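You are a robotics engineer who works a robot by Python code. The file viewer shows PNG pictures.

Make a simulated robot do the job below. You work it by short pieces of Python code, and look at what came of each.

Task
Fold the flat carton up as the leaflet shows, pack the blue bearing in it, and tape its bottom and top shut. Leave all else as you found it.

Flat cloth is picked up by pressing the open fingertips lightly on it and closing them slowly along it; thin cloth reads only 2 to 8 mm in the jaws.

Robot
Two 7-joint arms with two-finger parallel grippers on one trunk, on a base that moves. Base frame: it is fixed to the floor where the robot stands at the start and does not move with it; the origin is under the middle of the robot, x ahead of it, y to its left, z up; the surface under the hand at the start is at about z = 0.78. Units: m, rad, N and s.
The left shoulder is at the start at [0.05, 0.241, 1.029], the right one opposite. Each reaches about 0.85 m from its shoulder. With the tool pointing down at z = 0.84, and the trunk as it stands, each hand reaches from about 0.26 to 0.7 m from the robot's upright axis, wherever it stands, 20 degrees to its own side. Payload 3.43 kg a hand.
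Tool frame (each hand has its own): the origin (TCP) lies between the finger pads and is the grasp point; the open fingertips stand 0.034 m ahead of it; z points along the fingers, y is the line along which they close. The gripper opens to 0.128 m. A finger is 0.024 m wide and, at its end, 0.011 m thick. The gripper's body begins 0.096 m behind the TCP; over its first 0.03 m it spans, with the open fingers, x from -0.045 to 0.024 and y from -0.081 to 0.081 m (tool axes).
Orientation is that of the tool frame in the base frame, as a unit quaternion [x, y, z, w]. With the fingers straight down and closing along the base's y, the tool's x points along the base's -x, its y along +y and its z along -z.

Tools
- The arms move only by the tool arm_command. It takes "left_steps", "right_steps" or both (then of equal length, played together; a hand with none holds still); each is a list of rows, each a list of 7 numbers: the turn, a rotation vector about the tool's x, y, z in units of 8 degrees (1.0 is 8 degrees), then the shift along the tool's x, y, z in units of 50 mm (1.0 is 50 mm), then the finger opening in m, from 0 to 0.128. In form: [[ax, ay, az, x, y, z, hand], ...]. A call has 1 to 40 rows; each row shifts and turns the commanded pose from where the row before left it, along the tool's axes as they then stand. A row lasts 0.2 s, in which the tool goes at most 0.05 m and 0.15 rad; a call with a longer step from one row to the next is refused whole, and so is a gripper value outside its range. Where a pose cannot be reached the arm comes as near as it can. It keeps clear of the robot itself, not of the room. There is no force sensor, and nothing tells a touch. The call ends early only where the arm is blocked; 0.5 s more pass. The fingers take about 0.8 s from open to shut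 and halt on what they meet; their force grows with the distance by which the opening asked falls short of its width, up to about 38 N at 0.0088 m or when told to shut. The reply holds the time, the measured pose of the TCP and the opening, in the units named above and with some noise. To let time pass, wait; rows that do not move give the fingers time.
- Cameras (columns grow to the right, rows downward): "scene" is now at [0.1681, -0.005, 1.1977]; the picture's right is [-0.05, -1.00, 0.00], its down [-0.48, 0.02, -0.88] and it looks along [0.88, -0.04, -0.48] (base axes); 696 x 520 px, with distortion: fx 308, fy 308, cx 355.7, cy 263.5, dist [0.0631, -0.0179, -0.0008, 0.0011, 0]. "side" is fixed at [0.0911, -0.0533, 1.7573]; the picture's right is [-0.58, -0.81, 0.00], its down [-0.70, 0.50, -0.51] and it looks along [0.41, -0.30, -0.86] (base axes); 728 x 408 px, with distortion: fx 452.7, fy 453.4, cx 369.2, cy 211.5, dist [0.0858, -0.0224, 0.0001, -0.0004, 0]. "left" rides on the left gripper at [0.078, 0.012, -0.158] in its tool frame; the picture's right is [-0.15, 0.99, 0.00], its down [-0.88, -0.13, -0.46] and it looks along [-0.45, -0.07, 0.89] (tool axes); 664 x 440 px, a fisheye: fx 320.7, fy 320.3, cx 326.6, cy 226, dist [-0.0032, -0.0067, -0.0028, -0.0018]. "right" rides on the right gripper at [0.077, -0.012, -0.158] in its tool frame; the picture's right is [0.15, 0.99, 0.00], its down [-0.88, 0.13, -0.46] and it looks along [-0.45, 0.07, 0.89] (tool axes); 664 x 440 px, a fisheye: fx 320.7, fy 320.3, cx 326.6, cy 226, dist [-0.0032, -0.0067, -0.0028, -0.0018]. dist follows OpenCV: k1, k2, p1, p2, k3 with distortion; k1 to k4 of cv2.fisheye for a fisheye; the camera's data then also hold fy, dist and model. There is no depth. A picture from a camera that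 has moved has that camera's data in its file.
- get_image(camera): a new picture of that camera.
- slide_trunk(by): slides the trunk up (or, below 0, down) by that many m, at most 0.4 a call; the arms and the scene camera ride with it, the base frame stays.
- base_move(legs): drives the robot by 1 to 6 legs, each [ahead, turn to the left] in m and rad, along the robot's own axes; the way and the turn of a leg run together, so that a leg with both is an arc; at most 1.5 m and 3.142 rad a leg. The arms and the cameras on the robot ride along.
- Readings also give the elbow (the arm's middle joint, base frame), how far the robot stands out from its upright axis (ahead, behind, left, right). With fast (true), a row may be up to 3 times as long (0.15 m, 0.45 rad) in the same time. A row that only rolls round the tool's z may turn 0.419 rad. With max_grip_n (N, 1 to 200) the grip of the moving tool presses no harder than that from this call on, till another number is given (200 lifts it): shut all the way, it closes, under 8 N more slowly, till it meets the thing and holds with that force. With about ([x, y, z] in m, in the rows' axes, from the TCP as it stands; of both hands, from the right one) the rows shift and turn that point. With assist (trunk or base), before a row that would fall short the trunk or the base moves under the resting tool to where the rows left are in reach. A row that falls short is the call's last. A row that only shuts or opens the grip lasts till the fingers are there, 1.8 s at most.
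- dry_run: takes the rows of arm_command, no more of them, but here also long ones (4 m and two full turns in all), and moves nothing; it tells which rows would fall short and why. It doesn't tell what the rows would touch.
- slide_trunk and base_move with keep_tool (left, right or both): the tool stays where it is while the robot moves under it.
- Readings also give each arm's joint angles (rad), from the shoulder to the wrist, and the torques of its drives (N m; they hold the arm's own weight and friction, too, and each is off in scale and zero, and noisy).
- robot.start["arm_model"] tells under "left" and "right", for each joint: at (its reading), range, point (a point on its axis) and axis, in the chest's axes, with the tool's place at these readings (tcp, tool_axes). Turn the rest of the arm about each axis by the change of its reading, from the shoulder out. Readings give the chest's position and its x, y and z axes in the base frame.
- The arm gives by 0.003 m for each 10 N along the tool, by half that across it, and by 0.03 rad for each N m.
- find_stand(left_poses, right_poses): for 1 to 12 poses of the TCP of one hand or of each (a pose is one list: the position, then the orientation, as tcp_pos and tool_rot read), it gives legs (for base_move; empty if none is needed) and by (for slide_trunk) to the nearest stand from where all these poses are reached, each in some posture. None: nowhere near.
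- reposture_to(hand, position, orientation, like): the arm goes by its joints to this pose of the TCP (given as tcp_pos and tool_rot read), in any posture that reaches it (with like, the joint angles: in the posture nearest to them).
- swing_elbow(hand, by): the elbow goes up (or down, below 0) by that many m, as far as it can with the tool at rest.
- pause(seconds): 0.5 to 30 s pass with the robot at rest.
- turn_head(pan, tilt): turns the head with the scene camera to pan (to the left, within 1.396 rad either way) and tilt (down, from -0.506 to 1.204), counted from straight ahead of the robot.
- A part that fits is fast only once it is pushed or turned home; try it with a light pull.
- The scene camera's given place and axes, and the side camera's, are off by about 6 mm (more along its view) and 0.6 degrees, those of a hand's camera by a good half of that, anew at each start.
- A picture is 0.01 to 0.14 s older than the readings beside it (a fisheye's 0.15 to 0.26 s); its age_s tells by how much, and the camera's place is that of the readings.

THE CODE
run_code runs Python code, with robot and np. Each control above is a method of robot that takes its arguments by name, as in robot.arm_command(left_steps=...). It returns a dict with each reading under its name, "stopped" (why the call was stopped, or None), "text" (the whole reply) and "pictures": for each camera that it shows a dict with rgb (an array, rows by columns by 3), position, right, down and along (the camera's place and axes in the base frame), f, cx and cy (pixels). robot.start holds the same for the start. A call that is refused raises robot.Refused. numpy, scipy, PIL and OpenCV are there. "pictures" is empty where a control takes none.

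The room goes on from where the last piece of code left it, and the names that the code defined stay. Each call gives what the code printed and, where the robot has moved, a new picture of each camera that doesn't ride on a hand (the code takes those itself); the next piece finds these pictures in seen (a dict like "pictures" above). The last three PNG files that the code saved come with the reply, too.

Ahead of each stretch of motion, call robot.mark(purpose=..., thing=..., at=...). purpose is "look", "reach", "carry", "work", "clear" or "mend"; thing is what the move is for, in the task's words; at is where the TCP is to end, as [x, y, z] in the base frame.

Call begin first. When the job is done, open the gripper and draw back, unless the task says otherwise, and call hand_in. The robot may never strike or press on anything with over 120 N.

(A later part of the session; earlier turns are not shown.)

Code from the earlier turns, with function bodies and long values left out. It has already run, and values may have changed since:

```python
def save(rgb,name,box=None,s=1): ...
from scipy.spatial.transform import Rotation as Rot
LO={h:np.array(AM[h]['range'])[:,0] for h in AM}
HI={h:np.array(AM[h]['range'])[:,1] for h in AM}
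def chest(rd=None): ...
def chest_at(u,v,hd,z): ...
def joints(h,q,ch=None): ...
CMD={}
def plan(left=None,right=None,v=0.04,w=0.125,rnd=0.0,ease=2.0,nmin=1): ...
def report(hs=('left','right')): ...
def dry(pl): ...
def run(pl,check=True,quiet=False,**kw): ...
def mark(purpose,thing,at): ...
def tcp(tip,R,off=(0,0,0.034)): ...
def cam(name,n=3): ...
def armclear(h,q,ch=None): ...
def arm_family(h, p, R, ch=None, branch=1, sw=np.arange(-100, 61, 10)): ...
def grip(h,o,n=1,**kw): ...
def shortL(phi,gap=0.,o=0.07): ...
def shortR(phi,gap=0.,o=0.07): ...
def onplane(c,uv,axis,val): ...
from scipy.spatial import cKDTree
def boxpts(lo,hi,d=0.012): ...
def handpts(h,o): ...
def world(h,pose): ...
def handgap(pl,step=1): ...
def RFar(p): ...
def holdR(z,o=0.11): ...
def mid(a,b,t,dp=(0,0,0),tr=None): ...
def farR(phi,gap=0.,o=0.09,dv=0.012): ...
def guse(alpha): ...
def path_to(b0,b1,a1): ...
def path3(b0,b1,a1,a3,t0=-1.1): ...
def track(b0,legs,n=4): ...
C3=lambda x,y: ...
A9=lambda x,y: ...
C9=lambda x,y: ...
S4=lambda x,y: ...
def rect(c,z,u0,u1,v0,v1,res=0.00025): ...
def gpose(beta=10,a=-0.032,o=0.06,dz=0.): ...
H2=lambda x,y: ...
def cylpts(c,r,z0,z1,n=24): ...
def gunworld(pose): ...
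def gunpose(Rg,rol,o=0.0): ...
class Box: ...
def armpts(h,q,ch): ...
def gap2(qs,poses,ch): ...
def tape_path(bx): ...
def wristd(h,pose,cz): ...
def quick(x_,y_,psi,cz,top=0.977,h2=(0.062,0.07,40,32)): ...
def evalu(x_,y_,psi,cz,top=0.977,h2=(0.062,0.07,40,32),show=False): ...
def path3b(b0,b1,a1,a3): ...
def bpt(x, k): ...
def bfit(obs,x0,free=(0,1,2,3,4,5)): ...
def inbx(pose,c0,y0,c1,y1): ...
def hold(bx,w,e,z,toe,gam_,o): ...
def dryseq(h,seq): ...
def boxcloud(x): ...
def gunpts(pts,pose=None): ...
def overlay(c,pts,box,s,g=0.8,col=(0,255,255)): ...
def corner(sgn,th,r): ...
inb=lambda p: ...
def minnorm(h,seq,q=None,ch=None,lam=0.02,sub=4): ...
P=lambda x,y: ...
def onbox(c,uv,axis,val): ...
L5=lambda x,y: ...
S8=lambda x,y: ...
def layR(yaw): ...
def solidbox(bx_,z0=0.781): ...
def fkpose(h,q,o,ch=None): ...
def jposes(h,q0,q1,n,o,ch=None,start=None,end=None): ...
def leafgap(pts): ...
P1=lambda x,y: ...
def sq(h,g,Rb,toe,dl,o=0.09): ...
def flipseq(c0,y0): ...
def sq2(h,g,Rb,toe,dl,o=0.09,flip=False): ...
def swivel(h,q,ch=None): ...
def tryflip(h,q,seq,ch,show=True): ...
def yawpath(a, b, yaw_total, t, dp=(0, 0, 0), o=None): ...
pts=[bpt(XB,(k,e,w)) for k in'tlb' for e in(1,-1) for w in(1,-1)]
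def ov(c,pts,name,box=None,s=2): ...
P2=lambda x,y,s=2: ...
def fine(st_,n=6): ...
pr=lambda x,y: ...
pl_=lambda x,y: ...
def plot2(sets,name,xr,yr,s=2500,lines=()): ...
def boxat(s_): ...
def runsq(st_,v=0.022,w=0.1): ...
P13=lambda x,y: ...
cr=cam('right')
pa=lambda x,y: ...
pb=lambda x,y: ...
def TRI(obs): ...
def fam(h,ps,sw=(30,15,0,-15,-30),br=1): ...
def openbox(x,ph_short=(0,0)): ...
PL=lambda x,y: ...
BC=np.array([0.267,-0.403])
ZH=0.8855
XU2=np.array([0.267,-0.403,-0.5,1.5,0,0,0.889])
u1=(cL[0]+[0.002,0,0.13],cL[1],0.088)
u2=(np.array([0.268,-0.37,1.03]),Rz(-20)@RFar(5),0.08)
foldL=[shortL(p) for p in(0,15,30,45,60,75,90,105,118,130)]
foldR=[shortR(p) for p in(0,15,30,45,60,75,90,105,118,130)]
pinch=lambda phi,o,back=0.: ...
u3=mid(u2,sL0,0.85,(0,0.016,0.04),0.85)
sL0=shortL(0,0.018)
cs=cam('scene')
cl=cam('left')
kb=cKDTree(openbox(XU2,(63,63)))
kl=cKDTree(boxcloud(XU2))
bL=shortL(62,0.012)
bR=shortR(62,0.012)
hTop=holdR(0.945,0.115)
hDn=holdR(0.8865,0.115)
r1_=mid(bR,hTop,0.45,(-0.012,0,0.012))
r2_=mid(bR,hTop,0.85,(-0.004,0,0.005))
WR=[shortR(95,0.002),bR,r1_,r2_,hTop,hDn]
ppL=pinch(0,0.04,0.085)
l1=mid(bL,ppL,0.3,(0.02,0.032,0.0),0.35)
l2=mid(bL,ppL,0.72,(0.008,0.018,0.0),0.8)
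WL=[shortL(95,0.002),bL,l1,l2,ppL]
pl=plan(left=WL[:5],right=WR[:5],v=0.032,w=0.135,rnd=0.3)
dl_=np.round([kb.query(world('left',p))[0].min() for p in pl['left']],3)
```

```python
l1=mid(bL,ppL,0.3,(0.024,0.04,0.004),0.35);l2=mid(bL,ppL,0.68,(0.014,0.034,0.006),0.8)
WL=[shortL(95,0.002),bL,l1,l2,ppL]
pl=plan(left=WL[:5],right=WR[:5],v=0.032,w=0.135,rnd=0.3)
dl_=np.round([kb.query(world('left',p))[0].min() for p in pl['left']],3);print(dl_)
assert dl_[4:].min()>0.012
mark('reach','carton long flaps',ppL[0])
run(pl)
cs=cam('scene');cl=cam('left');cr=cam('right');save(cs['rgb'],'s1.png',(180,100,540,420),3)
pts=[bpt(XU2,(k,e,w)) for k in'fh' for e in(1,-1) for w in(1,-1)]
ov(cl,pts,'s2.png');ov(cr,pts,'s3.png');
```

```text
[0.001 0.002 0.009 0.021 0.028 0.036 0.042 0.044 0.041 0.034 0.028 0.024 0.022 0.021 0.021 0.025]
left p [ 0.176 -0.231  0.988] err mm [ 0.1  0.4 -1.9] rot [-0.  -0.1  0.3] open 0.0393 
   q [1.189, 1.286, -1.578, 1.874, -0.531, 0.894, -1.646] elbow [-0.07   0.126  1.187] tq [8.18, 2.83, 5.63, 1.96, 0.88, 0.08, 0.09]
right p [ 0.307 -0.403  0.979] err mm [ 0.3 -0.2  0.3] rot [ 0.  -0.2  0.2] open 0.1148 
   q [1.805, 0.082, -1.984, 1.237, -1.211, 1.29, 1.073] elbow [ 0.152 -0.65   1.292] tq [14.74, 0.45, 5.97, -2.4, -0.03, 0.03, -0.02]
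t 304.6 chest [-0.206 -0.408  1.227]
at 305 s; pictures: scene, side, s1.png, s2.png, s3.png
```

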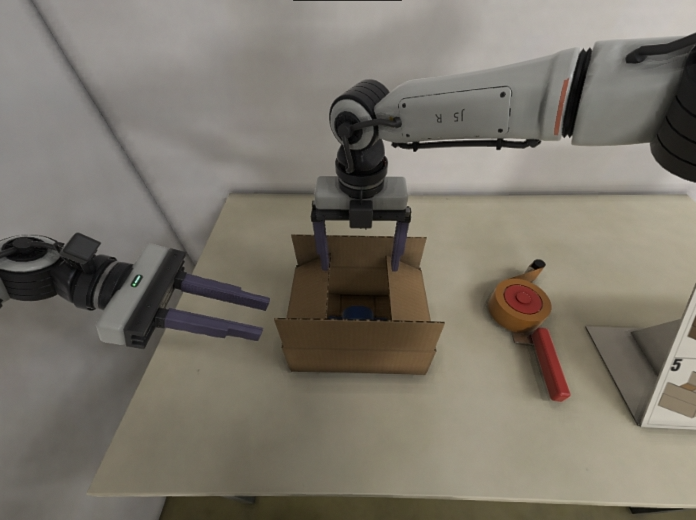

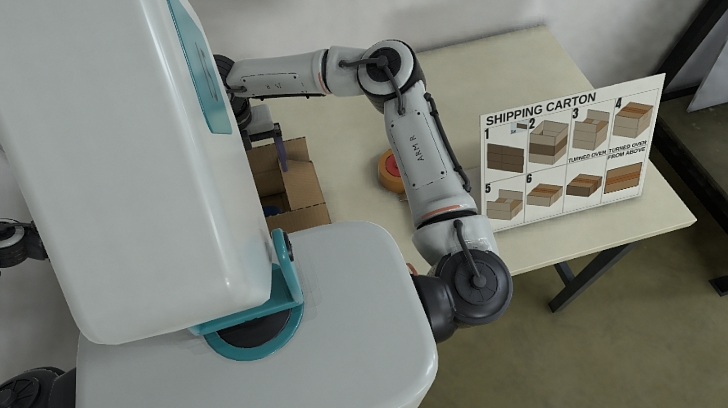

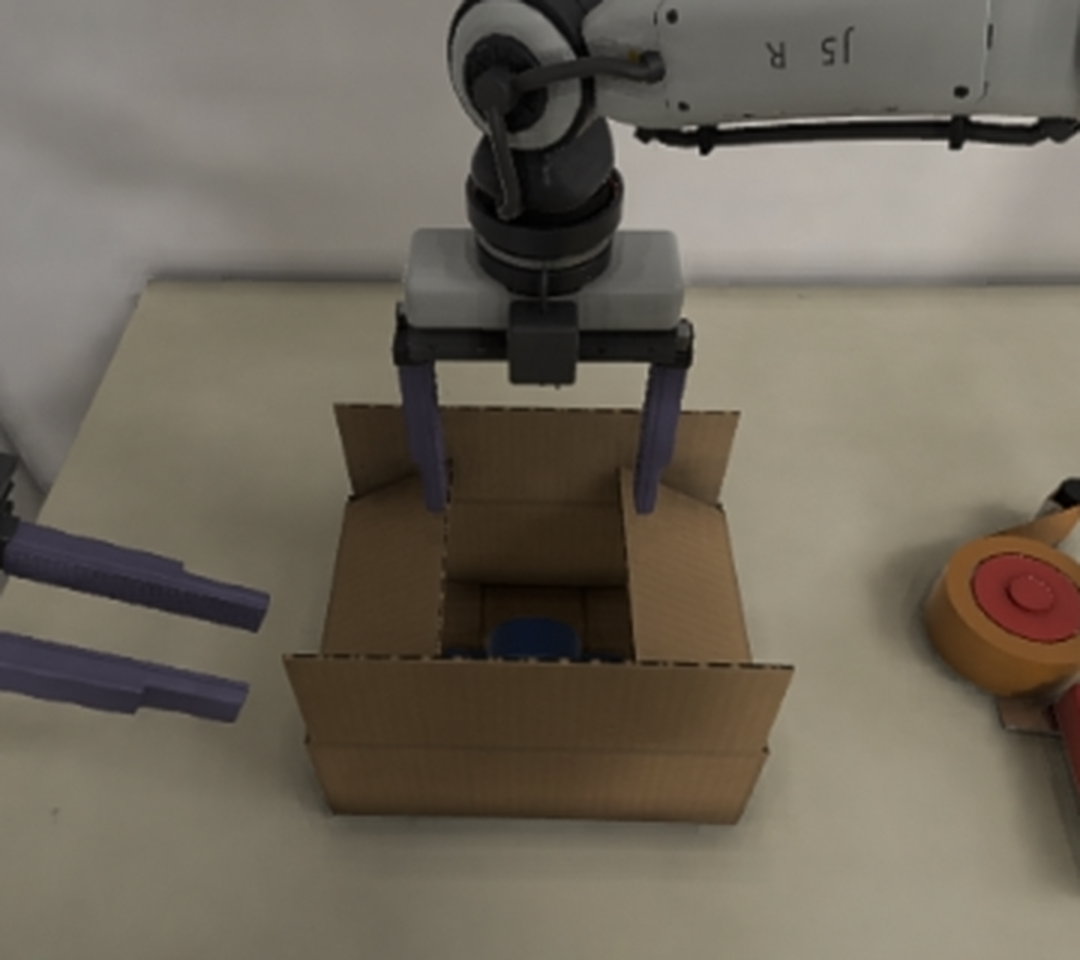

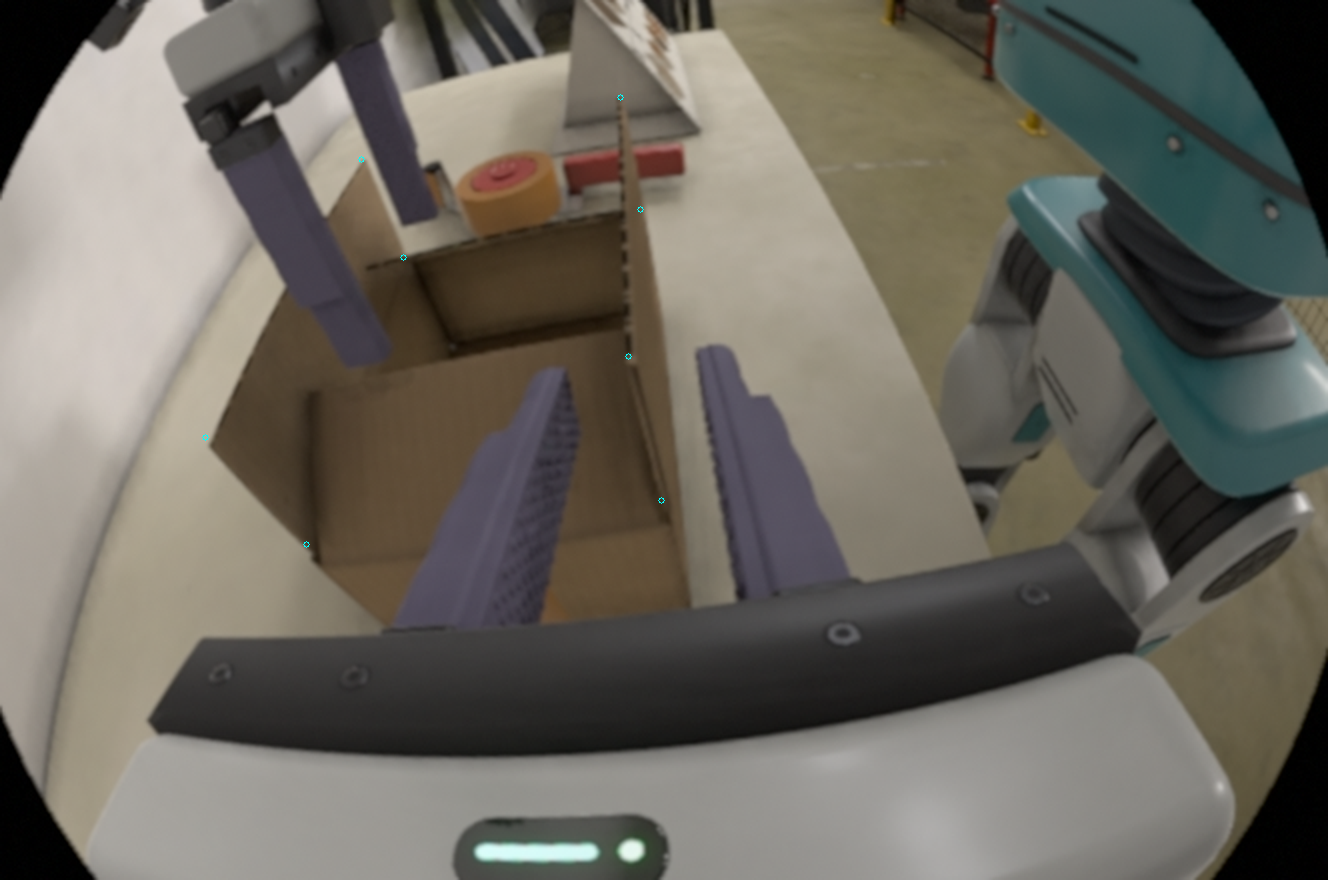

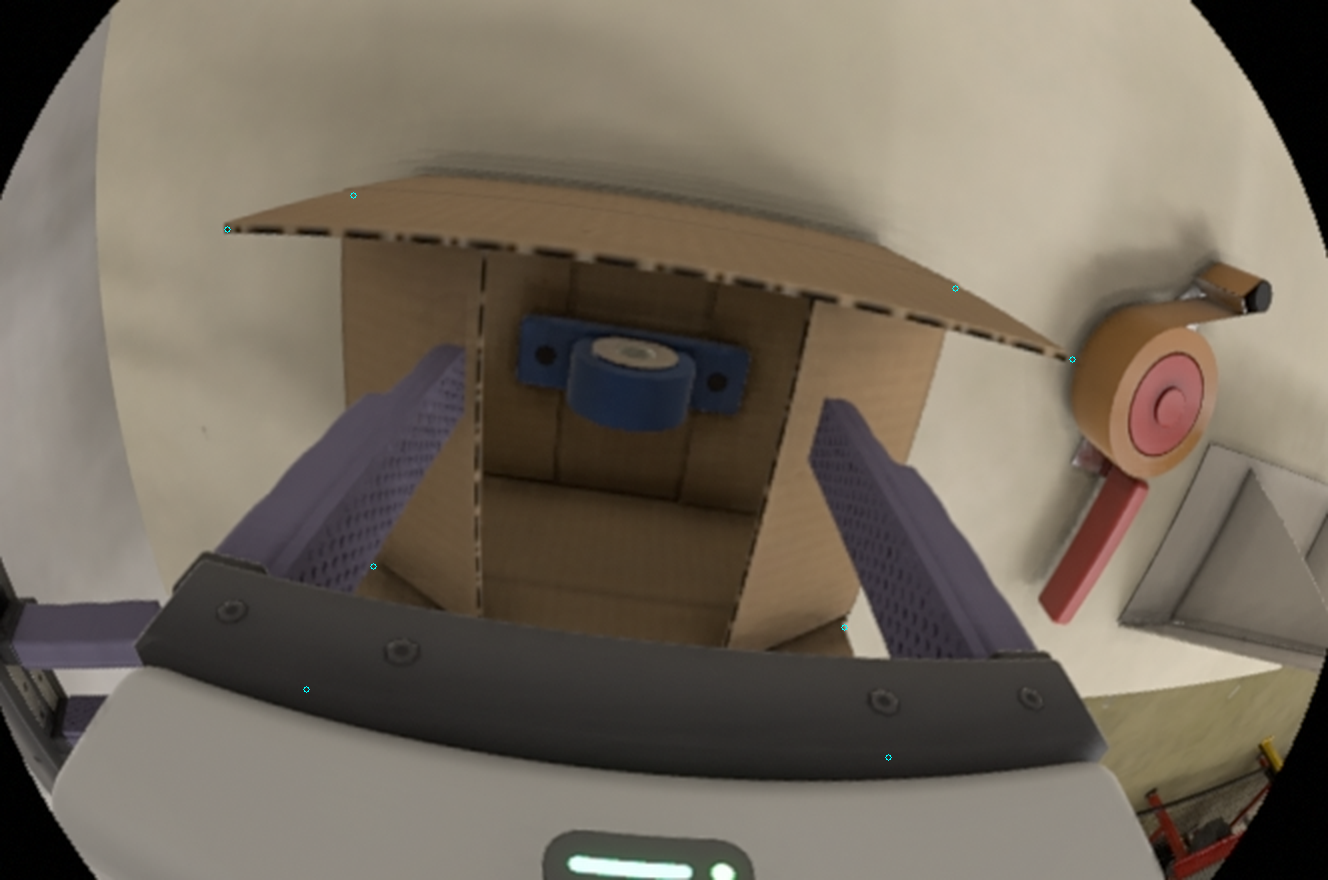

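```python
for e,uv in((1,P2(480,400)),(-1,P2(790,390))):
    best=min(((abs(np.hypot(p[1]-(BC[1]+e*0.127),p[2]-ZH)-0.088),p) for p in[onplane(cr,uv,2,z) for z in np.arange(0.89,0.96,0.001)]),key=lambda x:x[0]);print(e,best[1],best[1][1]-BC[1])
hDn=holdR(0.8865,0.12)
pl=plan(left=[pinch(0,0.04,0.03),pinch(0,0.03,0.0)],right=[holdR(0.92,0.12),hDn],v=0.022)
print(np.round([kl.query(world('left',p))[0].min() for p in pl['left']],3))
mark('reach','carton long flaps',pinch(0,0)[0])
run(pl)
grip('left',0.0,quiet=True)
rollL=[pinch(p,0.0) for p in(8,16,24,32,40,48,56,65)]
mark('work','carton long flaps',rollL[-1][0])
run(plan(left=rollL,v=0.02,w=0.11))
report(('right',))
cs=cam('scene');cl=cam('left');cr=cam('right');save(cs['rgb'],'s1.png',(180,100,540,420),3)
save(np.concatenate([cl['rgb'],cr['rgb']],1),'s2.png',None,1.3)
```

```text
1 [ 0.297 -0.348  0.936] 0.05499904812195555
-1 [ 0.314 -0.454  0.929] -0.050567569725048944
[0.021 0.019 0.019 0.018 0.015 0.014]
left p [ 0.178 -0.307  0.953] err mm [ 1.5  0.7 -1.5] rot [-0.2 -0.1  0.2] open 0.0293 
   q [1.15, 1.094, -1.644, 1.897, -0.6, 0.665, -1.6] elbow [-0.02   0.103  1.164] tq [9.61, 3.25, 5.47, 3.12, 0.67, 0.09, 0.13]
right p [ 0.307 -0.403  0.921] err mm [-0.3 -0.3  0.7] rot [-0.1 -0.2  0.2] open 0.1226 
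   q [1.703, 0.061, -2.035, 1.215, -1.274, 1.199, 1.084] elbow [ 0.16  -0.645  1.262] tq [13.36, 0.0, 4.76, -1.51, -0.1, -0.05, 0.03]
t 306.7 chest [-0.206 -0.408  1.228]
left p [ 0.239 -0.309  0.916] err mm [ 3.7 -0.6 -0.1] rot [ 0.1 -0.9  0.4] open 0.0031 
   q [1.143, 0.571, -1.74, 0.948, -0.229, 1.459, -0.935] elbow [ 0.08  -0.01   1.113] tq [13.48, 0.0, 4.76, 2.8, 1.54, 1.68, 0.6]
t 310.3 chest [-0.206 -0.408  1.229]
right p [ 0.307 -0.403  0.921] err mm [-0.3 -0.1  0.6] rot [-0.1 -0.2  0.2] open 0.1205 
   q [1.703, 0.063, -2.035, 1.216, -1.276, 1.199, 1.086] elbow [ 0.16  -0.645  1.262] tq [14.53, 0.15, 5.84, -2.08, -0.06, -0.02, -0.01]
t 310.3 chest [-0.206 -0.408  1.229]
at 310 s; pictures: scene, side, s1.png, s2.png
```

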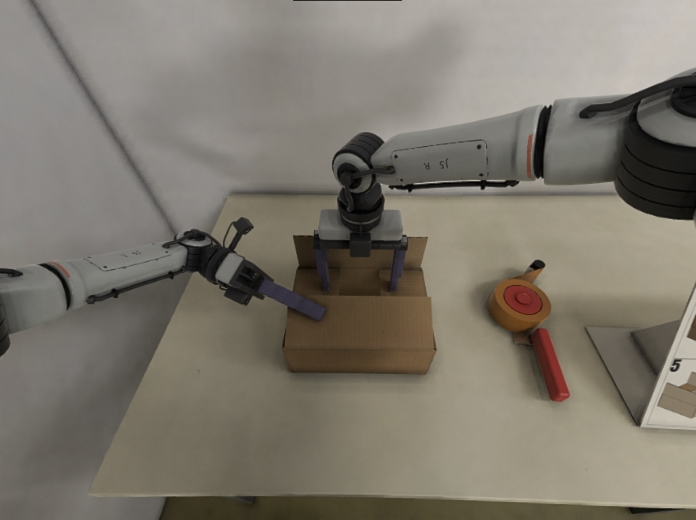

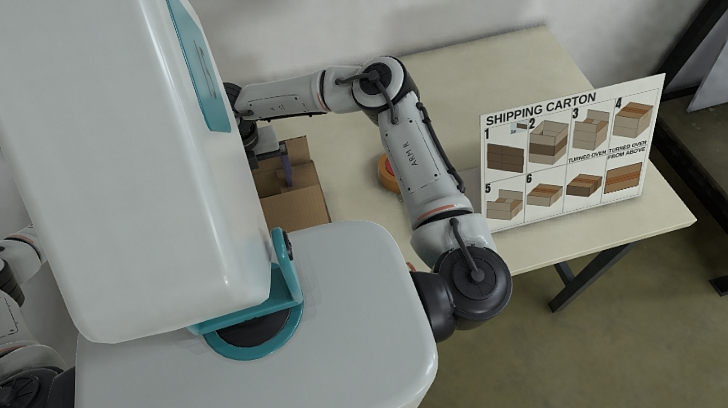

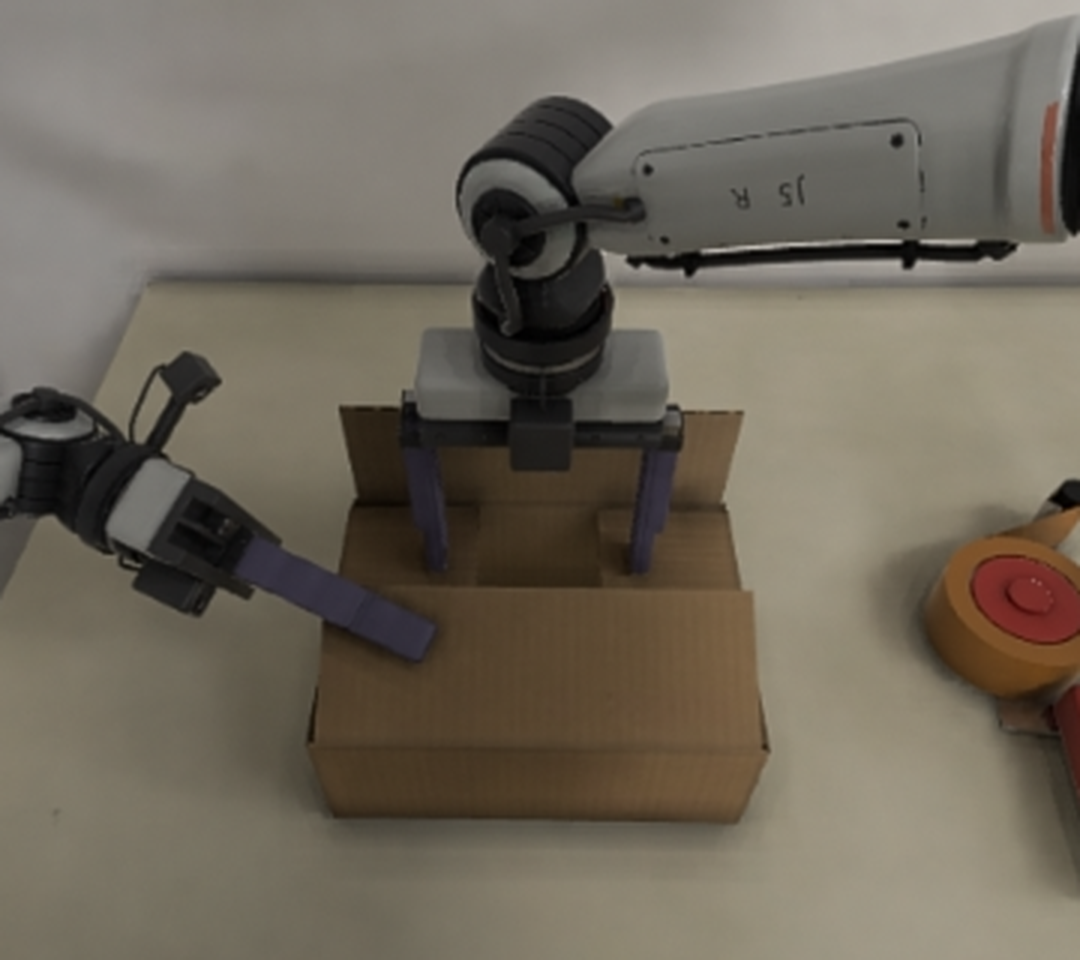

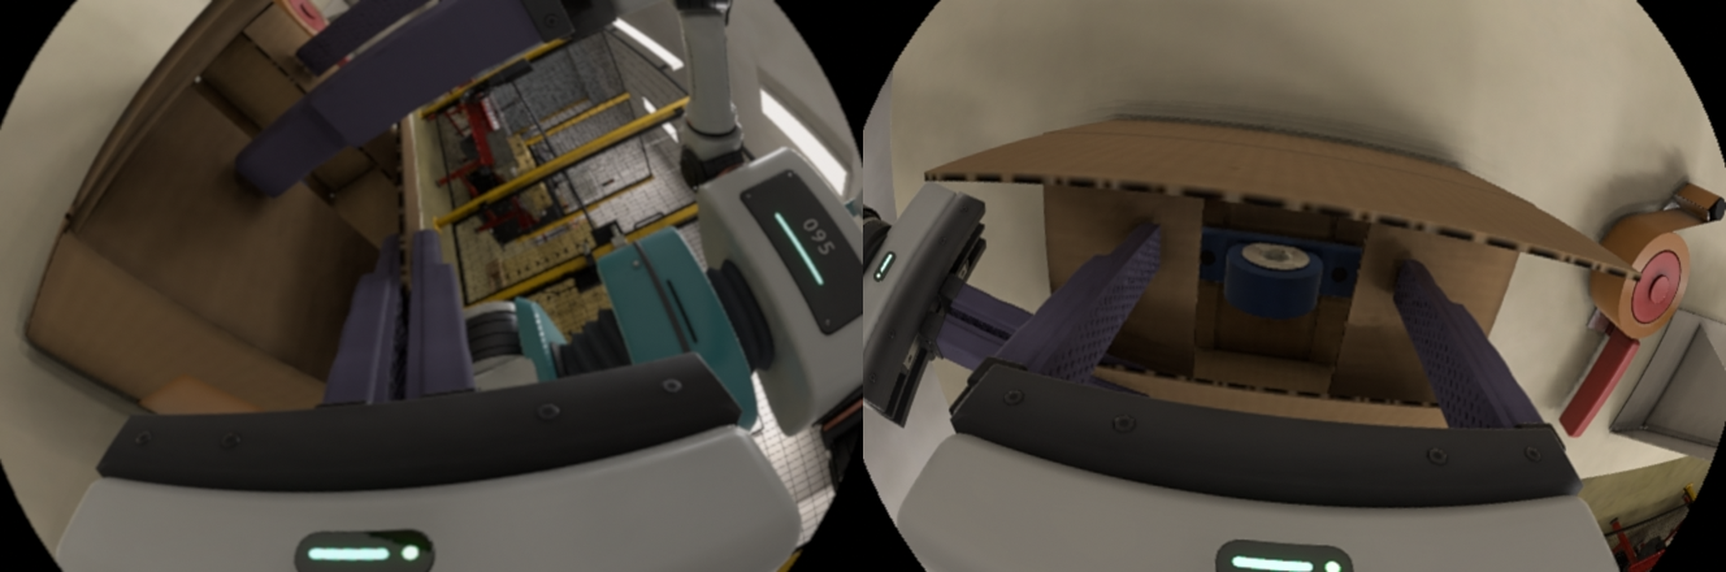

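```python
obs=[(cr,('f',1,1),PL(924,177)),(cr,('f',-1,1),PL(1646,275)),(cs,('l',1,-1),P2(334,815,3)+[180,100]),(cs,('l',-1,-1),P2(739,822,3)+[180,100]),(cs,('f',1,1),P2(339,406,3)+[180,100]),(cs,('f',-1,1),P2(744,412,3)+[180,100]),(cs,('f',-1,-1),P2(752,591,3)+[180,100]),(cs,('t',1,-1),P2(308,744,3)+[180,100]),(cs,('t',-1,-1),P2(769,748,3)+[180,100])]
XU3=bfit(obs,np.r_[XU2[:4],65,0,0.889],free=(0,1,2,4,5))
def farsweep(x,phs=np.arange(0,91,5)):
    out=[]
    for ph in phs:
        y=x.copy();y[5]=ph
        for t in(0.8,0.9,1): out.append(np.linspace(bpt(y,('h',1,1))*(1-t)+bpt(y,('f',1,1))*t,bpt(y,('h',-1,1))*(1-t)+bpt(y,('f',-1,1))*t,100))
    return np.concatenate(out)
kf=cKDTree(farsweep(XU3,np.arange(0,91,1)))
def densehand(h,o):
    return np.concatenate([handpts(h,o),boxpts([-0.012,-o/2-0.012,-0.02],[0.012,o/2+0.012,0.034],0.003),boxpts([-0.013,-o/2-0.02,-0.096],[0.013,o/2+0.02,-0.02],0.003)])
for ph in(65,58,50):
    p=pinch(ph,0);print(ph,kf.query(densehand('left',0.003)@p[1].T+p[0]+[0.003,0,0])[0].min())
```

```text
box [ 0.268 -0.405  0.273  1.5   70.337 -1.498  0.889] res [-6.1 -0.2 -2.3  0.4  2.3 -0.1  1.6 -0.1  0.7 -2.3 -1.4 -2.6  0.6  0.5  2.1 -0.8  2.3  0.4]
65 0.0013770426001274644
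58 0.004806336862578125
50 0.0146705388987402
at 310 s; pictures: none, as the robot has not moved
```

```python
BCr=np.array([0.268,-0.405])
BC0=BC.copy();BC=BCr
f0=farR(0,0.013,dv=0.0);pullR=[farR(p,dv=0.0) for p in(0,10,20,30,40,50,60,70,80,88)]
BC=BC0
cR=CMD['right']
w1=(tcp([0.312,-0.404,0.975],RFar(6)),RFar(6),0.105);w2=(tcp([0.345,-0.405,1.005],RFar(13)),RFar(13),0.095);w3=(tcp([0.388,-0.405,0.998],RFar(19)),RFar(19),0.09)
pl=plan(left=[pinch(57,0),pinch(52,0),pinch(50,0),pinch(50,0)],right=[w1,w2,w3,f0],v=0.03,rnd=0.3)
xx=XU3.copy();xx[4]=65;xx[5]=0;kl=cKDTree(boxcloud(xx))
d=np.round([kl.query(world('right',p))[0].min() for p in pl['right']],3);print(d,handgap(pl).min())
assert d.min()>0.009
mark('reach','carton long flaps',f0[0])
run(pl,quiet=True)
pl=plan(right=pullR,v=0.017);print(handgap(pl).min())
mark('work','carton long flaps',pullR[-1][0])
run(pl);report(('left',))
cs=cam('scene');cl=cam('left');cr=cam('right');save(cs['rgb'],'s1.png',(180,100,540,420),3)
save(np.concatenate([cl['rgb'],cr['rgb']],1),'s2.png',None,1.3)
```

```text
[0.037 0.037 0.037 0.033 0.024 0.026 0.02  0.014 0.011] 0.048
0.051
right p [ 0.296 -0.404  0.932] err mm [-1.5  0.9  4.5] rot [ 0.1  0.2 -0.2] open 0.0901 
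   q [1.763, 0.105, -2.054, 1.384, -1.367, 1.131, 1.229] elbow [ 0.154 -0.659  1.28 ] tq [12.79, 0.65, 4.41, -1.73, -0.38, -0.17, 0.02]
t 314.6 chest [-0.206 -0.407  1.229]
left p [ 0.226 -0.309  0.931] err mm [-0.1 -1.1 -0.1] rot [-0.  -0.6 -0.3] open 0.0031 
   q [1.196, 0.7, -1.738, 1.201, -0.304, 1.276, -1.087] elbow [0.067 0.023 1.137] tq [14.31, 2.14, 6.9, 1.87, 1.89, 0.21, 0.31]
t 314.6 chest [-0.206 -0.407  1.229]
at 315 s; pictures: scene, side, s1.png, s2.png
```

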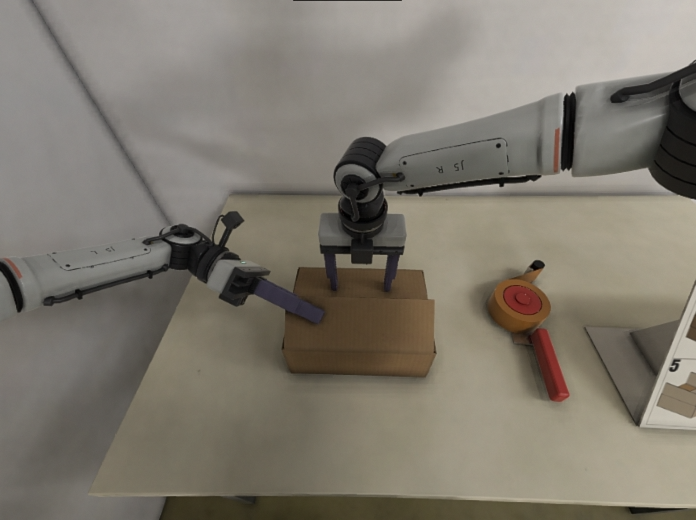

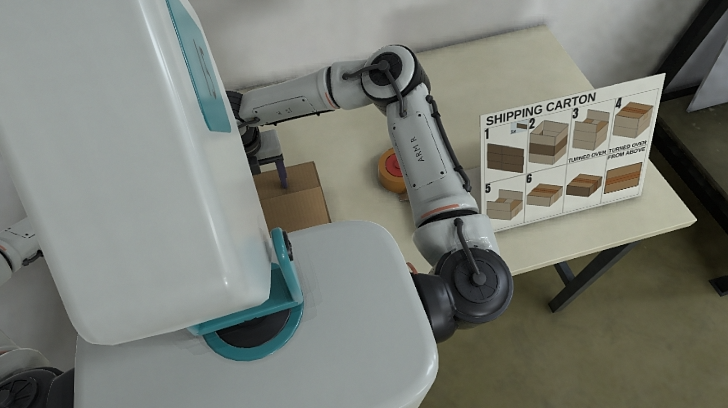

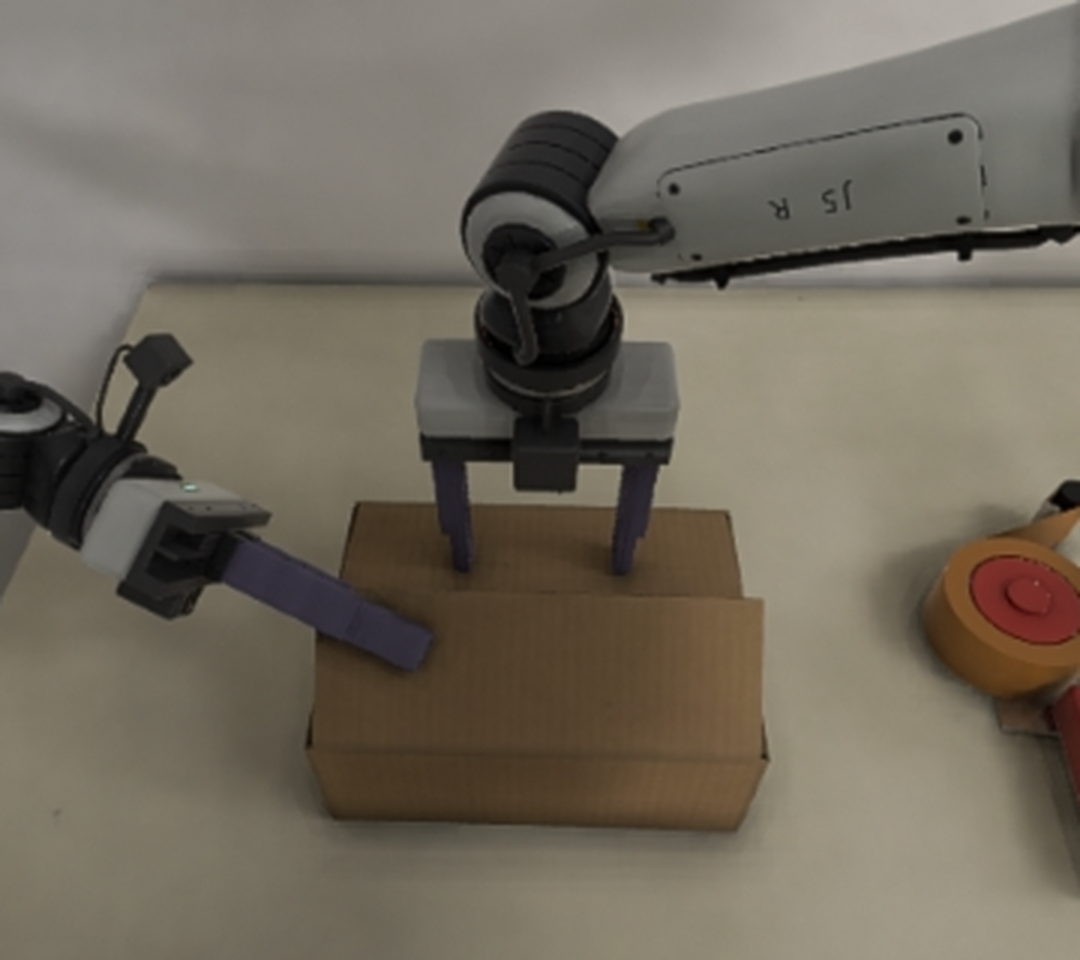

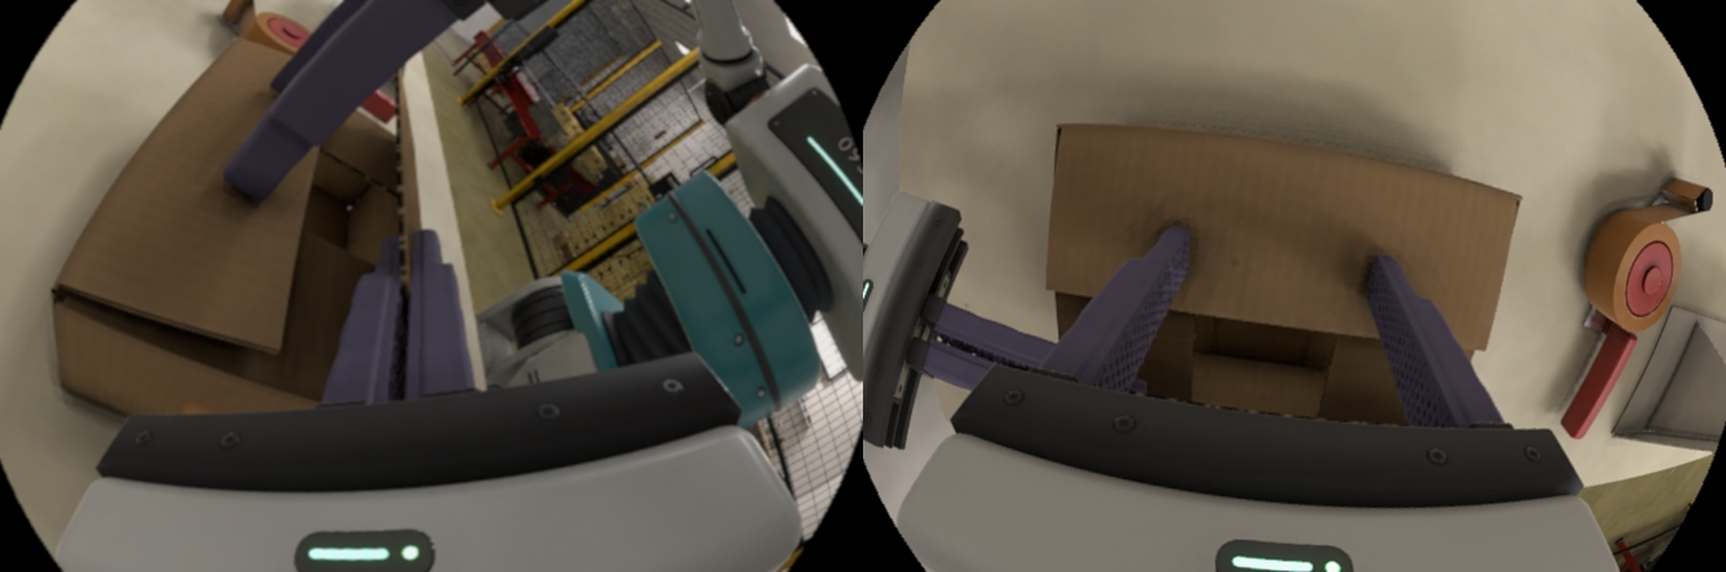

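```python
TOP=0.892
REC=[(-0.162,-0.09,88),(-0.135,-0.095,88),(-0.135,-0.05,86),(-0.135,-0.004,83),(-0.127,0.006,73),(-0.015,0.006,66),(0.05,.006,54),(0.124,.006,43),(0.139,0.006,38),(0.1455,-0.003,36),(0.1385,-0.024,34),(0.1365,-0.055,33),(0.1365,-0.055,43),(0.136,-0.055,52),(0.1415,-0.053,66),(0.178,-0.05,52)]
def evalstroke(base,cz,box,sw,rec=REC,show=False):
    ch=chest_at(base[0],base[1],base[2],cz);b_=Box(box[0],box[1],box[2],TOP);seq=[b_.gun(*r) for r in rec]
    f=arm_family('right',seq[0][0],seq[0][1],ch,-1,np.array([sw]))
    if not f: return None
    o=minnorm('right',seq,f[0][1],ch,sub=3);Q=np.array([q for q,e in o])
    mg=np.minimum(Q-LO['right'],HI['right']-Q).min(0)
    lf=min(armclear('right',q,ch) for q in Q[::2]);lh=min(leafgap(np.concatenate([world('right',(p[0],p[1],0.022)),gunworld(p)])) for p in seq)
    loc=np.concatenate([(np.concatenate([world('right',(p[0],p[1],0.022)),gunworld(p)])-ch[0])@ch[1] for p in seq]);fr=loc[np.abs(loc[:,1])<0.2,0].min()
    if show:
        for r,q in zip(rec[1:],Q[2::3]): print(r,np.round(q,2),round(swivel('right',q,ch)),joints('right',q,ch)[3])
    return dict(err=round(max(e for q,e in o),4),maxq6=round(Q[:,5].max(),2),minq4=round(min(Q[:,3].min(),f[0][1][3]),2),marg=np.round(mg,2),leafarm=round(lf,3),leafhand=round(lh,3),front=round(fr,3),ez=round(min(joints('right',q,ch)[3][2] for q in Q[::3]),3))
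for base,cz,box in(((-0.39,-0.4125,0.019),1.145,(0.261,-0.496,46.6)),((-0.36,-0.41,0.019),1.23,(0.261,-0.48,46)),((-0.34,-0.41,0.019),1.23,(0.261,-0.46,46)),((-0.34,-0.405,-0.06),1.23,(0.261,-0.45,40)),((-0.36,-0.405,-0.06),1.18,(0.261,-0.45,40))):
    for sw in(-25,-40):
        print(base,cz,box,sw,evalstroke(base,cz,box,sw))
```

```text
(-0.39, -0.4125, 0.019) 1.145 (0.261, -0.496, 46.6) -25 {'err': np.float64(0.0502), 'maxq6': np.float64(1.42), 'minq4': np.float64(0.62), 'marg': array([0.66, 0.44, 0.  , 0.2 , 0.  , 0.59, 1.  ]), 'leafarm': np.float64(0.085), 'leafhand': np.float64(0.014), 'front': np.float64(0.183), 'ez': np.float64(1.055)}
(-0.39, -0.4125, 0.019) 1.145 (0.261, -0.496, 46.6) -40 {'err': np.float64(0.0), 'maxq6': np.float64(-0.32), 'minq4': np.float64(0.62), 'marg': array([1.7 , 0.76, 1.14, 0.22, 0.71, 0.85, 1.63]), 'leafarm': np.float64(0.085), 'leafhand': np.float64(0.014), 'front': np.float64(0.183), 'ez': np.float64(0.94)}
(-0.36, -0.41, 0.019) 1.23 (0.261, -0.48, 46) -25 {'err': np.float64(0.0), 'maxq6': np.float64(1.57), 'minq4': np.float64(0.77), 'marg': array([1.14, 0.36, 0.16, 0.29, 0.  , 0.44, 1.08]), 'leafarm': np.float64(0.102), 'leafhand': np.float64(0.029), 'front': np.float64(0.154), 'ez': np.float64(1.091)}
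(-0.36, -0.41, 0.019) 1.23 (0.261, -0.48, 46) -40 {'err': np.float64(0.0), 'maxq6': np.float64(-0.15), 'minq4': np.float64(0.77), 'marg': array([1.39, 0.66, 1.33, 0.29, 0.67, 1.1 , 1.51]), 'leafarm': np.float64(0.102), 'leafhand': np.float64(0.029), 'front': np.float64(0.154), 'ez': np.float64(0.941)}
(-0.34, -0.41, 0.019) 1.23 (0.261, -0.46, 46) -25 {'err': np.float64(0.0077), 'maxq6': np.float64(1.6), 'minq4': np.float64(0.98), 'marg': array([1.11, 0.31, 0.21, 0.28, 0.  , 0.4 , 1.01]), 'leafarm': np.float64(0.122), 'leafhand': np.float64(0.05), 'front': np.float64(0.134), 'ez': np.float64(1.08)}
(-0.34, -0.41, 0.019) 1.23 (0.261, -0.46, 46) -40 {'err': np.float64(0.0), 'maxq6': np.float64(-0.27), 'minq4': np.float64(0.98), 'marg': array([1.36, 0.59, 1.33, 0.28, 0.77, 1.07, 1.63]), 'leafarm': np.float64(0.122), 'leafhand': np.float64(0.05), 'front': np.float64(0.134), 'ez': np.float64(0.934)}
(-0.34, -0.405, -0.06) 1.23 (0.261, -0.45, 40) -25 {'err': np.float64(0.0258), 'maxq6': np.float64(1.52), 'minq4': np.float64(1.09), 'marg': array([1.12, 0.26, 0.3 , 0.42, 0.  , 0.49, 0.81]), 'leafarm': np.float64(0.144), 'leafhand': np.float64(0.078), 'front': np.float64(0.139), 'ez': np.float64(1.076)}
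(-0.34, -0.405, -0.06) 1.23 (0.261, -0.45, 40) -40 {'err': np.float64(0.0), 'maxq6': np.float64(-0.26), 'minq4': np.float64(1.09), 'marg': array([1.47, 0.41, 1.23, 0.42, 0.9 , 1.  , 1.78]), 'leafarm': np.float64(0.144), 'leafhand': np.float64(0.078), 'front': np.float64(0.139), 'ez': np.float64(0.937)}
(-0.36, -0.405, -0.06) 1.18 (0.261, -0.45, 40) -25 {'err': np.float64(0.0688), 'maxq6': np.float64(1.44), 'minq4': np.float64(1.06), 'marg': array([0.78, 0.34, 0.09, 0.39, 0.  , 0.57, 0.58]), 'leafarm': np.float64(0.144), 'leafhand': np.float64(0.078), 'front': np.float64(0.159), 'ez': np.float64(1.051)}
(-0.36, -0.405, -0.06) 1.18 (0.261, -0.45, 40) -40 {'err': np.float64(0.0), 'maxq6': np.float64(-0.39), 'minq4': np.float64(1.06), 'marg': array([1.78, 0.41, 1.1 , 0.42, 0.99, 0.81, 1.93]), 'leafarm': np.float64(0.144), 'leafhand': np.float64(0.078), 'front': np.float64(0.159), 'ez': np.float64(0.931)}
at 315 s; pictures: none, as the robot has not moved
```

```python
def short(r): return None if r is None else {k:(v.tolist() if hasattr(v,'tolist') else v) for k,v in r.items()}
for base,cz,box in(((-0.395,-0.413,0.018),1.23,(0.261,-0.46,42)),((-0.395,-0.413,0.018),1.17,(0.261,-0.46,42)),((-0.395,-0.413,0.018),1.145,(0.261,-0.47,42)),((-0.395,-0.403,-0.08),1.23,(0.261,-0.45,39)),((-0.395,-0.403,-0.08),1.16,(0.261,-0.45,39)),((-0.40,-0.40,-0.12),1.16,(0.261,-0.44,36)),((-0.40,-0.40,-0.12),1.23,(0.261,-0.44,36))):
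    for sw in(-40,-50):
        print(base,cz,box,sw,short(evalstroke(base,cz,box,sw)))
```

```text
(-0.395, -0.413, 0.018) 1.23 (0.261, -0.46, 42) -40 {'err': 0.0139, 'maxq6': -0.13, 'minq4': 0.69, 'marg': [1.6, 0.53, 1.25, 0.49, 0.65, 1.04, 1.5], 'leafarm': 0.129, 'leafhand': 0.063, 'front': 0.195, 'ez': 0.956}
(-0.395, -0.413, 0.018) 1.23 (0.261, -0.46, 42) -50 {'err': 0.0, 'maxq6': -0.32, 'minq4': 0.69, 'marg': [1.45, 0.48, 1.42, 0.49, 0.86, 1.11, 1.56], 'leafarm': 0.129, 'leafhand': 0.063, 'front': 0.195, 'ez': 0.938}
(-0.395, -0.413, 0.018) 1.17 (0.261, -0.46, 42) -40 {'err': 0.0, 'maxq6': -0.34, 'minq4': 0.87, 'marg': [1.78, 0.54, 1.13, 0.42, 0.85, 0.82, 1.78], 'leafarm': 0.129, 'leafhand': 0.063, 'front': 0.195, 'ez': 0.944}
(-0.395, -0.413, 0.018) 1.17 (0.261, -0.46, 42) -50 {'err': 0.0, 'maxq6': -0.51, 'minq4': 0.87, 'marg': [1.71, 0.5, 1.28, 0.42, 1.04, 0.89, 1.83], 'leafarm': 0.129, 'leafhand': 0.063, 'front': 0.195, 'ez': 0.912}
(-0.395, -0.413, 0.018) 1.145 (0.261, -0.47, 42) -40 {'err': 0.0, 'maxq6': -0.4, 'minq4': 0.89, 'marg': [1.77, 0.57, 1.11, 0.38, 0.89, 0.76, 1.86], 'leafarm': 0.12, 'leafhand': 0.055, 'front': 0.195, 'ez': 0.94}
(-0.395, -0.413, 0.018) 1.145 (0.261, -0.47, 42) -50 {'err': 0.0, 'maxq6': -0.57, 'minq4': 0.89, 'marg': [1.81, 0.52, 1.25, 0.38, 1.08, 0.81, 1.9], 'leafarm': 0.12, 'leafhand': 0.055, 'front': 0.195, 'ez': 0.906}
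(-0.395, -0.403, -0.08) 1.23 (0.261, -0.45, 39) -40 {'err': 0.0435, 'maxq6': 1.33, 'minq4': 0.62, 'marg': [0.96, 0.28, 0.07, 0.61, 0.0, 0.68, 0.83], 'leafarm': 0.147, 'leafhand': 0.085, 'front': 0.194, 'ez': 1.078}
(-0.395, -0.403, -0.08) 1.23 (0.261, -0.45, 39) -50 {'err': 0.0, 'maxq6': -0.25, 'minq4': 0.62, 'marg': [1.6, 0.38, 1.27, 0.62, 0.83, 1.08, 1.53], 'leafarm': 0.147, 'leafhand': 0.085, 'front': 0.194, 'ez': 0.955}
(-0.395, -0.403, -0.08) 1.16 (0.261, -0.45, 39) -40 {'err': 0.0, 'maxq6': -0.32, 'minq4': 0.83, 'marg': [1.68, 0.41, 1.03, 0.54, 0.89, 0.8, 1.83], 'leafarm': 0.147, 'leafhand': 0.085, 'front': 0.194, 'ez': 0.961}
(-0.395, -0.403, -0.08) 1.16 (0.261, -0.45, 39) -50 {'err': 0.0, 'maxq6': -0.5, 'minq4': 0.83, 'marg': [1.84, 0.37, 1.18, 0.54, 1.08, 0.87, 1.88], 'leafarm': 0.147, 'leafhand': 0.085, 'front': 0.194, 'ez': 0.923}
(-0.4, -0.4, -0.12) 1.16 (0.261, -0.44, 36) -40 {'err': 0.0, 'maxq6': -0.32, 'minq4': 0.86, 'marg': [1.68, 0.29, 1.03, 0.66, 0.97, 0.82, 1.92], 'leafarm': 0.165, 'leafhand': 0.105, 'front': 0.198, 'ez': 0.964}
(-0.4, -0.4, -0.12) 1.16 (0.261, -0.44, 36) -50 {'err': 0.0, 'maxq6': -0.5, 'minq4': 0.86, 'marg': [1.85, 0.26, 1.16, 0.66, 1.16, 0.88, 1.96], 'leafarm': 0.165, 'leafhand': 0.105, 'front': 0.198, 'ez': 0.932}
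(-0.4, -0.4, -0.12) 1.23 (0.261, -0.44, 36) -40 {'err': 0.0439, 'maxq6': 1.28, 'minq4': 0.65, 'marg': [1.04, 0.21, 0.19, 0.69, 0.0, 0.73, 0.74], 'leafarm': 0.165, 'leafhand': 0.105, 'front': 0.198, 'ez': 1.079}
(-0.4, -0.4, -0.12) 1.23 (0.261, -0.44, 36) -50 {'err': 0.0, 'maxq6': -0.23, 'minq4': 0.65, 'marg': [1.61, 0.26, 1.28, 0.69, 0.87, 1.1, 1.59], 'leafarm': 0.165, 'leafhand': 0.105, 'front': 0.198, 'ez': 0.959}
at 315 s; pictures: none, as the robot has not moved
```

```python
C0=np.array([0.2665,-0.405]);Y0=-0.6;C1=np.array([0.261,-0.465]);Y1=42
cL=CMD['left'];cR=CMD['right']
def swv(t,pose=None): return inbx(cL if pose is None else pose,C0,Y0,C0+(C1-C0)*t,Y0+(Y1-Y0)*t)
swL=[swv(t) for t in np.linspace(0,1,7)[1:]]
outL=[swv(1,pinch(42,0.02,0.0)),swv(1,pinch(38,0.03,0.04)),swv(1,pinch(36,0.04,0.09))]
o=minnorm('left',[cL]+swL+outL,sub=4)
for i,(q,e) in enumerate(o[3::4]): print(i,np.round(q,2),round(e,4),round(swivel('left',q)),joints('left',q)[3],joints('left',q)[5])
ch=chest()
for p in swL+outL:
    loc=(world('left',p)-ch[0])@ch[1];m=np.abs(loc[:,1])<0.2;print(round(loc[m,0].min(),3),end=' ')
print();print(dryseq('left',swL+outL)[:300])
bT=Box(C1[0],C1[1],Y1,TOP);chT=chest_at(-0.395,-0.413,0.018,1.15)
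for nm,ps in(('straddle',hold(bT,-0.008,0.092,0.066,55,0,0.1)),('hold',hold(bT,0,0.085,-0.009,55,0,0.06)),('hold2',hold(bT,0.066,0.08,-0.013,60,36,0.004))):
    print(nm,ps[0],[(int(s_),np.round(q,2).tolist()) for s_,q,e,m in arm_family('left',ps[0],ps[1],chT,1,np.array([20,0,-20]))])
```

```text
0 [ 1.17  0.8  -1.73  1.42 -0.28  1.04 -1.05] 0.0 10 [0.044 0.048 1.137] [ 0.263 -0.102  0.995]
1 [ 1.13  0.87 -1.73  1.6  -0.27  0.82 -1.04] 0.0 9 [0.027 0.064 1.136] [ 0.223 -0.115  0.995]
2 [ 1.08  0.92 -1.71  1.76 -0.25  0.58 -1.04] 0.0 7 [0.012 0.073 1.132] [ 0.184 -0.132  0.995]
3 [ 1.01  0.94 -1.68  1.9  -0.22  0.35 -1.07] 0.0 4 [0.001 0.076 1.121] [ 0.146 -0.155  0.995]
4 [ 0.89  0.92 -1.61  2.02 -0.21  0.11 -1.12] 0.0 -1 [-0.009  0.073  1.102] [ 0.11  -0.181  0.995]
5 [ 0.74  0.87 -1.52  2.1  -0.23 -0.12 -1.15] 0.0 -11 [-0.02   0.062  1.072] [ 0.077 -0.212  0.995]
6 [ 0.84  0.86 -1.61  2.17 -0.24 -0.27 -1.22] 0.0 -9 [-0.005  0.06   1.084] [ 0.065 -0.223  1.011]
7 [ 0.86  1.   -1.64  2.3  -0.26 -0.29 -1.27] 0.0 -4 [-0.027  0.088  1.108] [ 0.042 -0.195  1.032]
8 [ 0.85  1.19 -1.64  2.43 -0.3  -0.24 -1.28] 0.0 2 [-0.068  0.118  1.141] [ 0.016 -0.157  1.053]
0.358 0.334 0.312 0.288 0.262 0.234 0.214 0.205 0.181 
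every row is in reach
straddle [ 0.179 -0.386  0.987] [(20, [1.85, 0.63, -2.02, 1.82, -2.02, 0.37, 0.72]), (0, [1.52, 0.69, -1.59, 1.82, -2.01, 0.62, 0.47]), (-20, [1.18, 0.64, -1.16, 1.82, -2.08, 0.87, 0.29])]
hold [ 0.19  -0.386  0.912] [(20, [1.68, 0.59, -2.04, 1.72, -2.33, 0.29, 0.91]), (0, [1.37, 0.66, -1.63, 1.72, -2.15, 0.5, 0.48]), (-20, [1.05, 0.61, -1.2, 1.72, -2.16, 0.73, 0.22])]
hold2 [ 0.254 -0.338  0.906] [(20, [1.46, 0.31, -1.93, 0.57, -0.17, 1.14, -1.69]), (0, [1.36, 0.32, -1.56, 0.57, -0.55, 1.18, -1.58]), (-20, [1.26, 0.31, -1.19, 0.57, -0.91, 1.24, -1.5])]
at 315 s; pictures: scene, side
```

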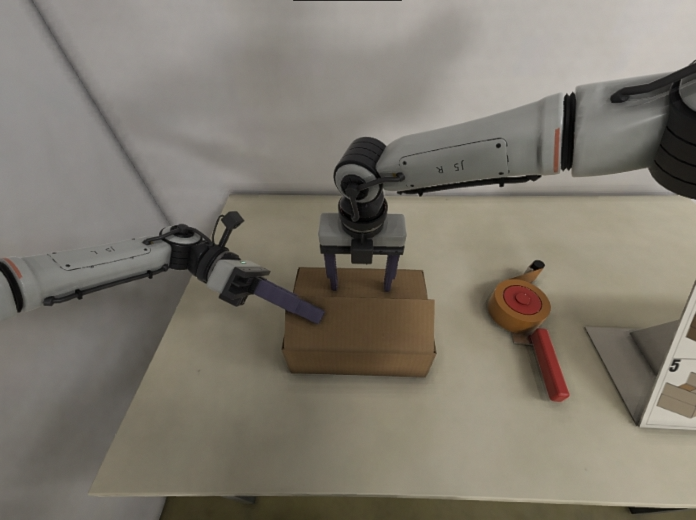

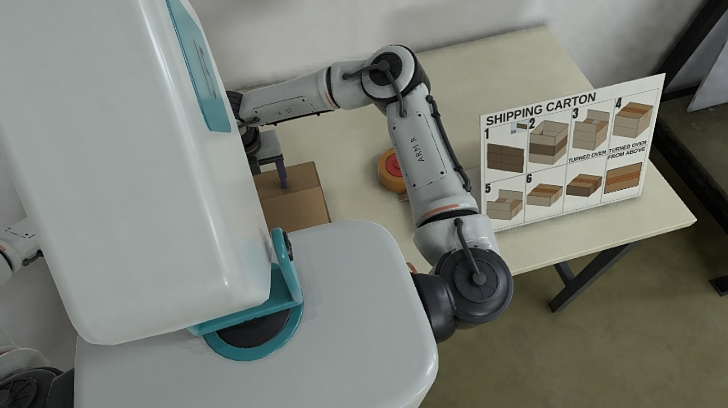

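```python
BC=BCr;bk=[farR(65,dv=0.0),farR(42,0.004,dv=0.0)];BC=BC0
layP=(np.array([0.225,-0.762,0.8235]),layR(-5),0.055)
preG=(np.array([0.225-0.012+0.188,-0.75+0.003,0.8235+0.075+0.08]),layR(-5),0.055)
g1=(bk[1][0]+[0.012,-0.04,0.035],RFar(11),0.085);g2=mid(g1,preG,0.5,(0,0,0.025));
WR=[bk[0],bk[1],g1,mid(g1,g2,0.5,(0,0,0.005)),g2,mid(g2,preG,0.35,(0,0,0.005)),mid(g2,preG,0.65),mid(g2,preG,0.88),preG]
WL=[cL,cL,cL]+swL
pl=plan(left=WL,right=WR,v=[0.02,0.025,0.03,0.04,0.04,0.04,0.04,0.04,0.04],w=0.07,rnd=0.3)
print(len(pl['left']),handgap(pl).min())
def boxnow(pL):
    t=np.rad2deg(Rot.from_matrix(pL[1]@cL[1].T).as_rotvec()[2])/(Y1-Y0);c_=C0+(C1-C0)*t
    return np.array([c_[0],c_[1],Y0+(Y1-Y0)*t,1.5,50,42,0.889])
print(np.round([cKDTree(boxcloud(boxnow(a))).query(world('right',b))[0].min() for a,b in zip(pl['left'],pl['right'])],3))
print('leaf',min(leafgap(world('right',p)) for p in pl['right']))
mark('work','carton',swL[-1][0])
run(pl)
cs=cam('scene');cl=cam('left');cr=cam('right');xx=boxnow(CMD['left'])
pts=[bpt(xx,(k,e,w)) for k in'flt' for e in(1,-1) for w in(1,-1)]
ov(cs,pts,'s1.png',(180,100,600,450),3);ov(cl,pts,'s2.png');ov(cr,pts,'s3.png');
```

```text
17 0.054
[0.002 0.004 0.001 0.016 0.034 0.042 0.05  0.051 0.05  0.06  0.08  0.102 0.122 0.133 0.139 0.143 0.145]
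leaf 0.1076251073842243
left p [ 0.168 -0.422  0.929] err mm [ 2.9 -0.4 -1.6] rot [ 0.5 -0.5 -0.4] open 0.0031 
   q [0.75, 0.871, -1.518, 2.096, -0.202, -0.117, -1.19] elbow [-0.017  0.063  1.073] tq [8.81, 2.66, 4.88, 6.35, 0.28, 1.07, 0.49]
right p [ 0.403 -0.746  0.979] err mm [1.7 0.6 0.1] rot [ 0.3 -0.2  0.2] open 0.0552 
   q [1.833, 0.754, -2.1, 1.234, -1.356, 1.159, 0.524] elbow [ 0.087 -0.844  1.28 ] tq [13.92, -2.69, 6.18, -2.36, -0.1, -0.19, -0.05]
t 318.5 chest [-0.206 -0.409  1.231]
at 318 s; pictures: scene, side, s1.png, s2.png, s3.png
```

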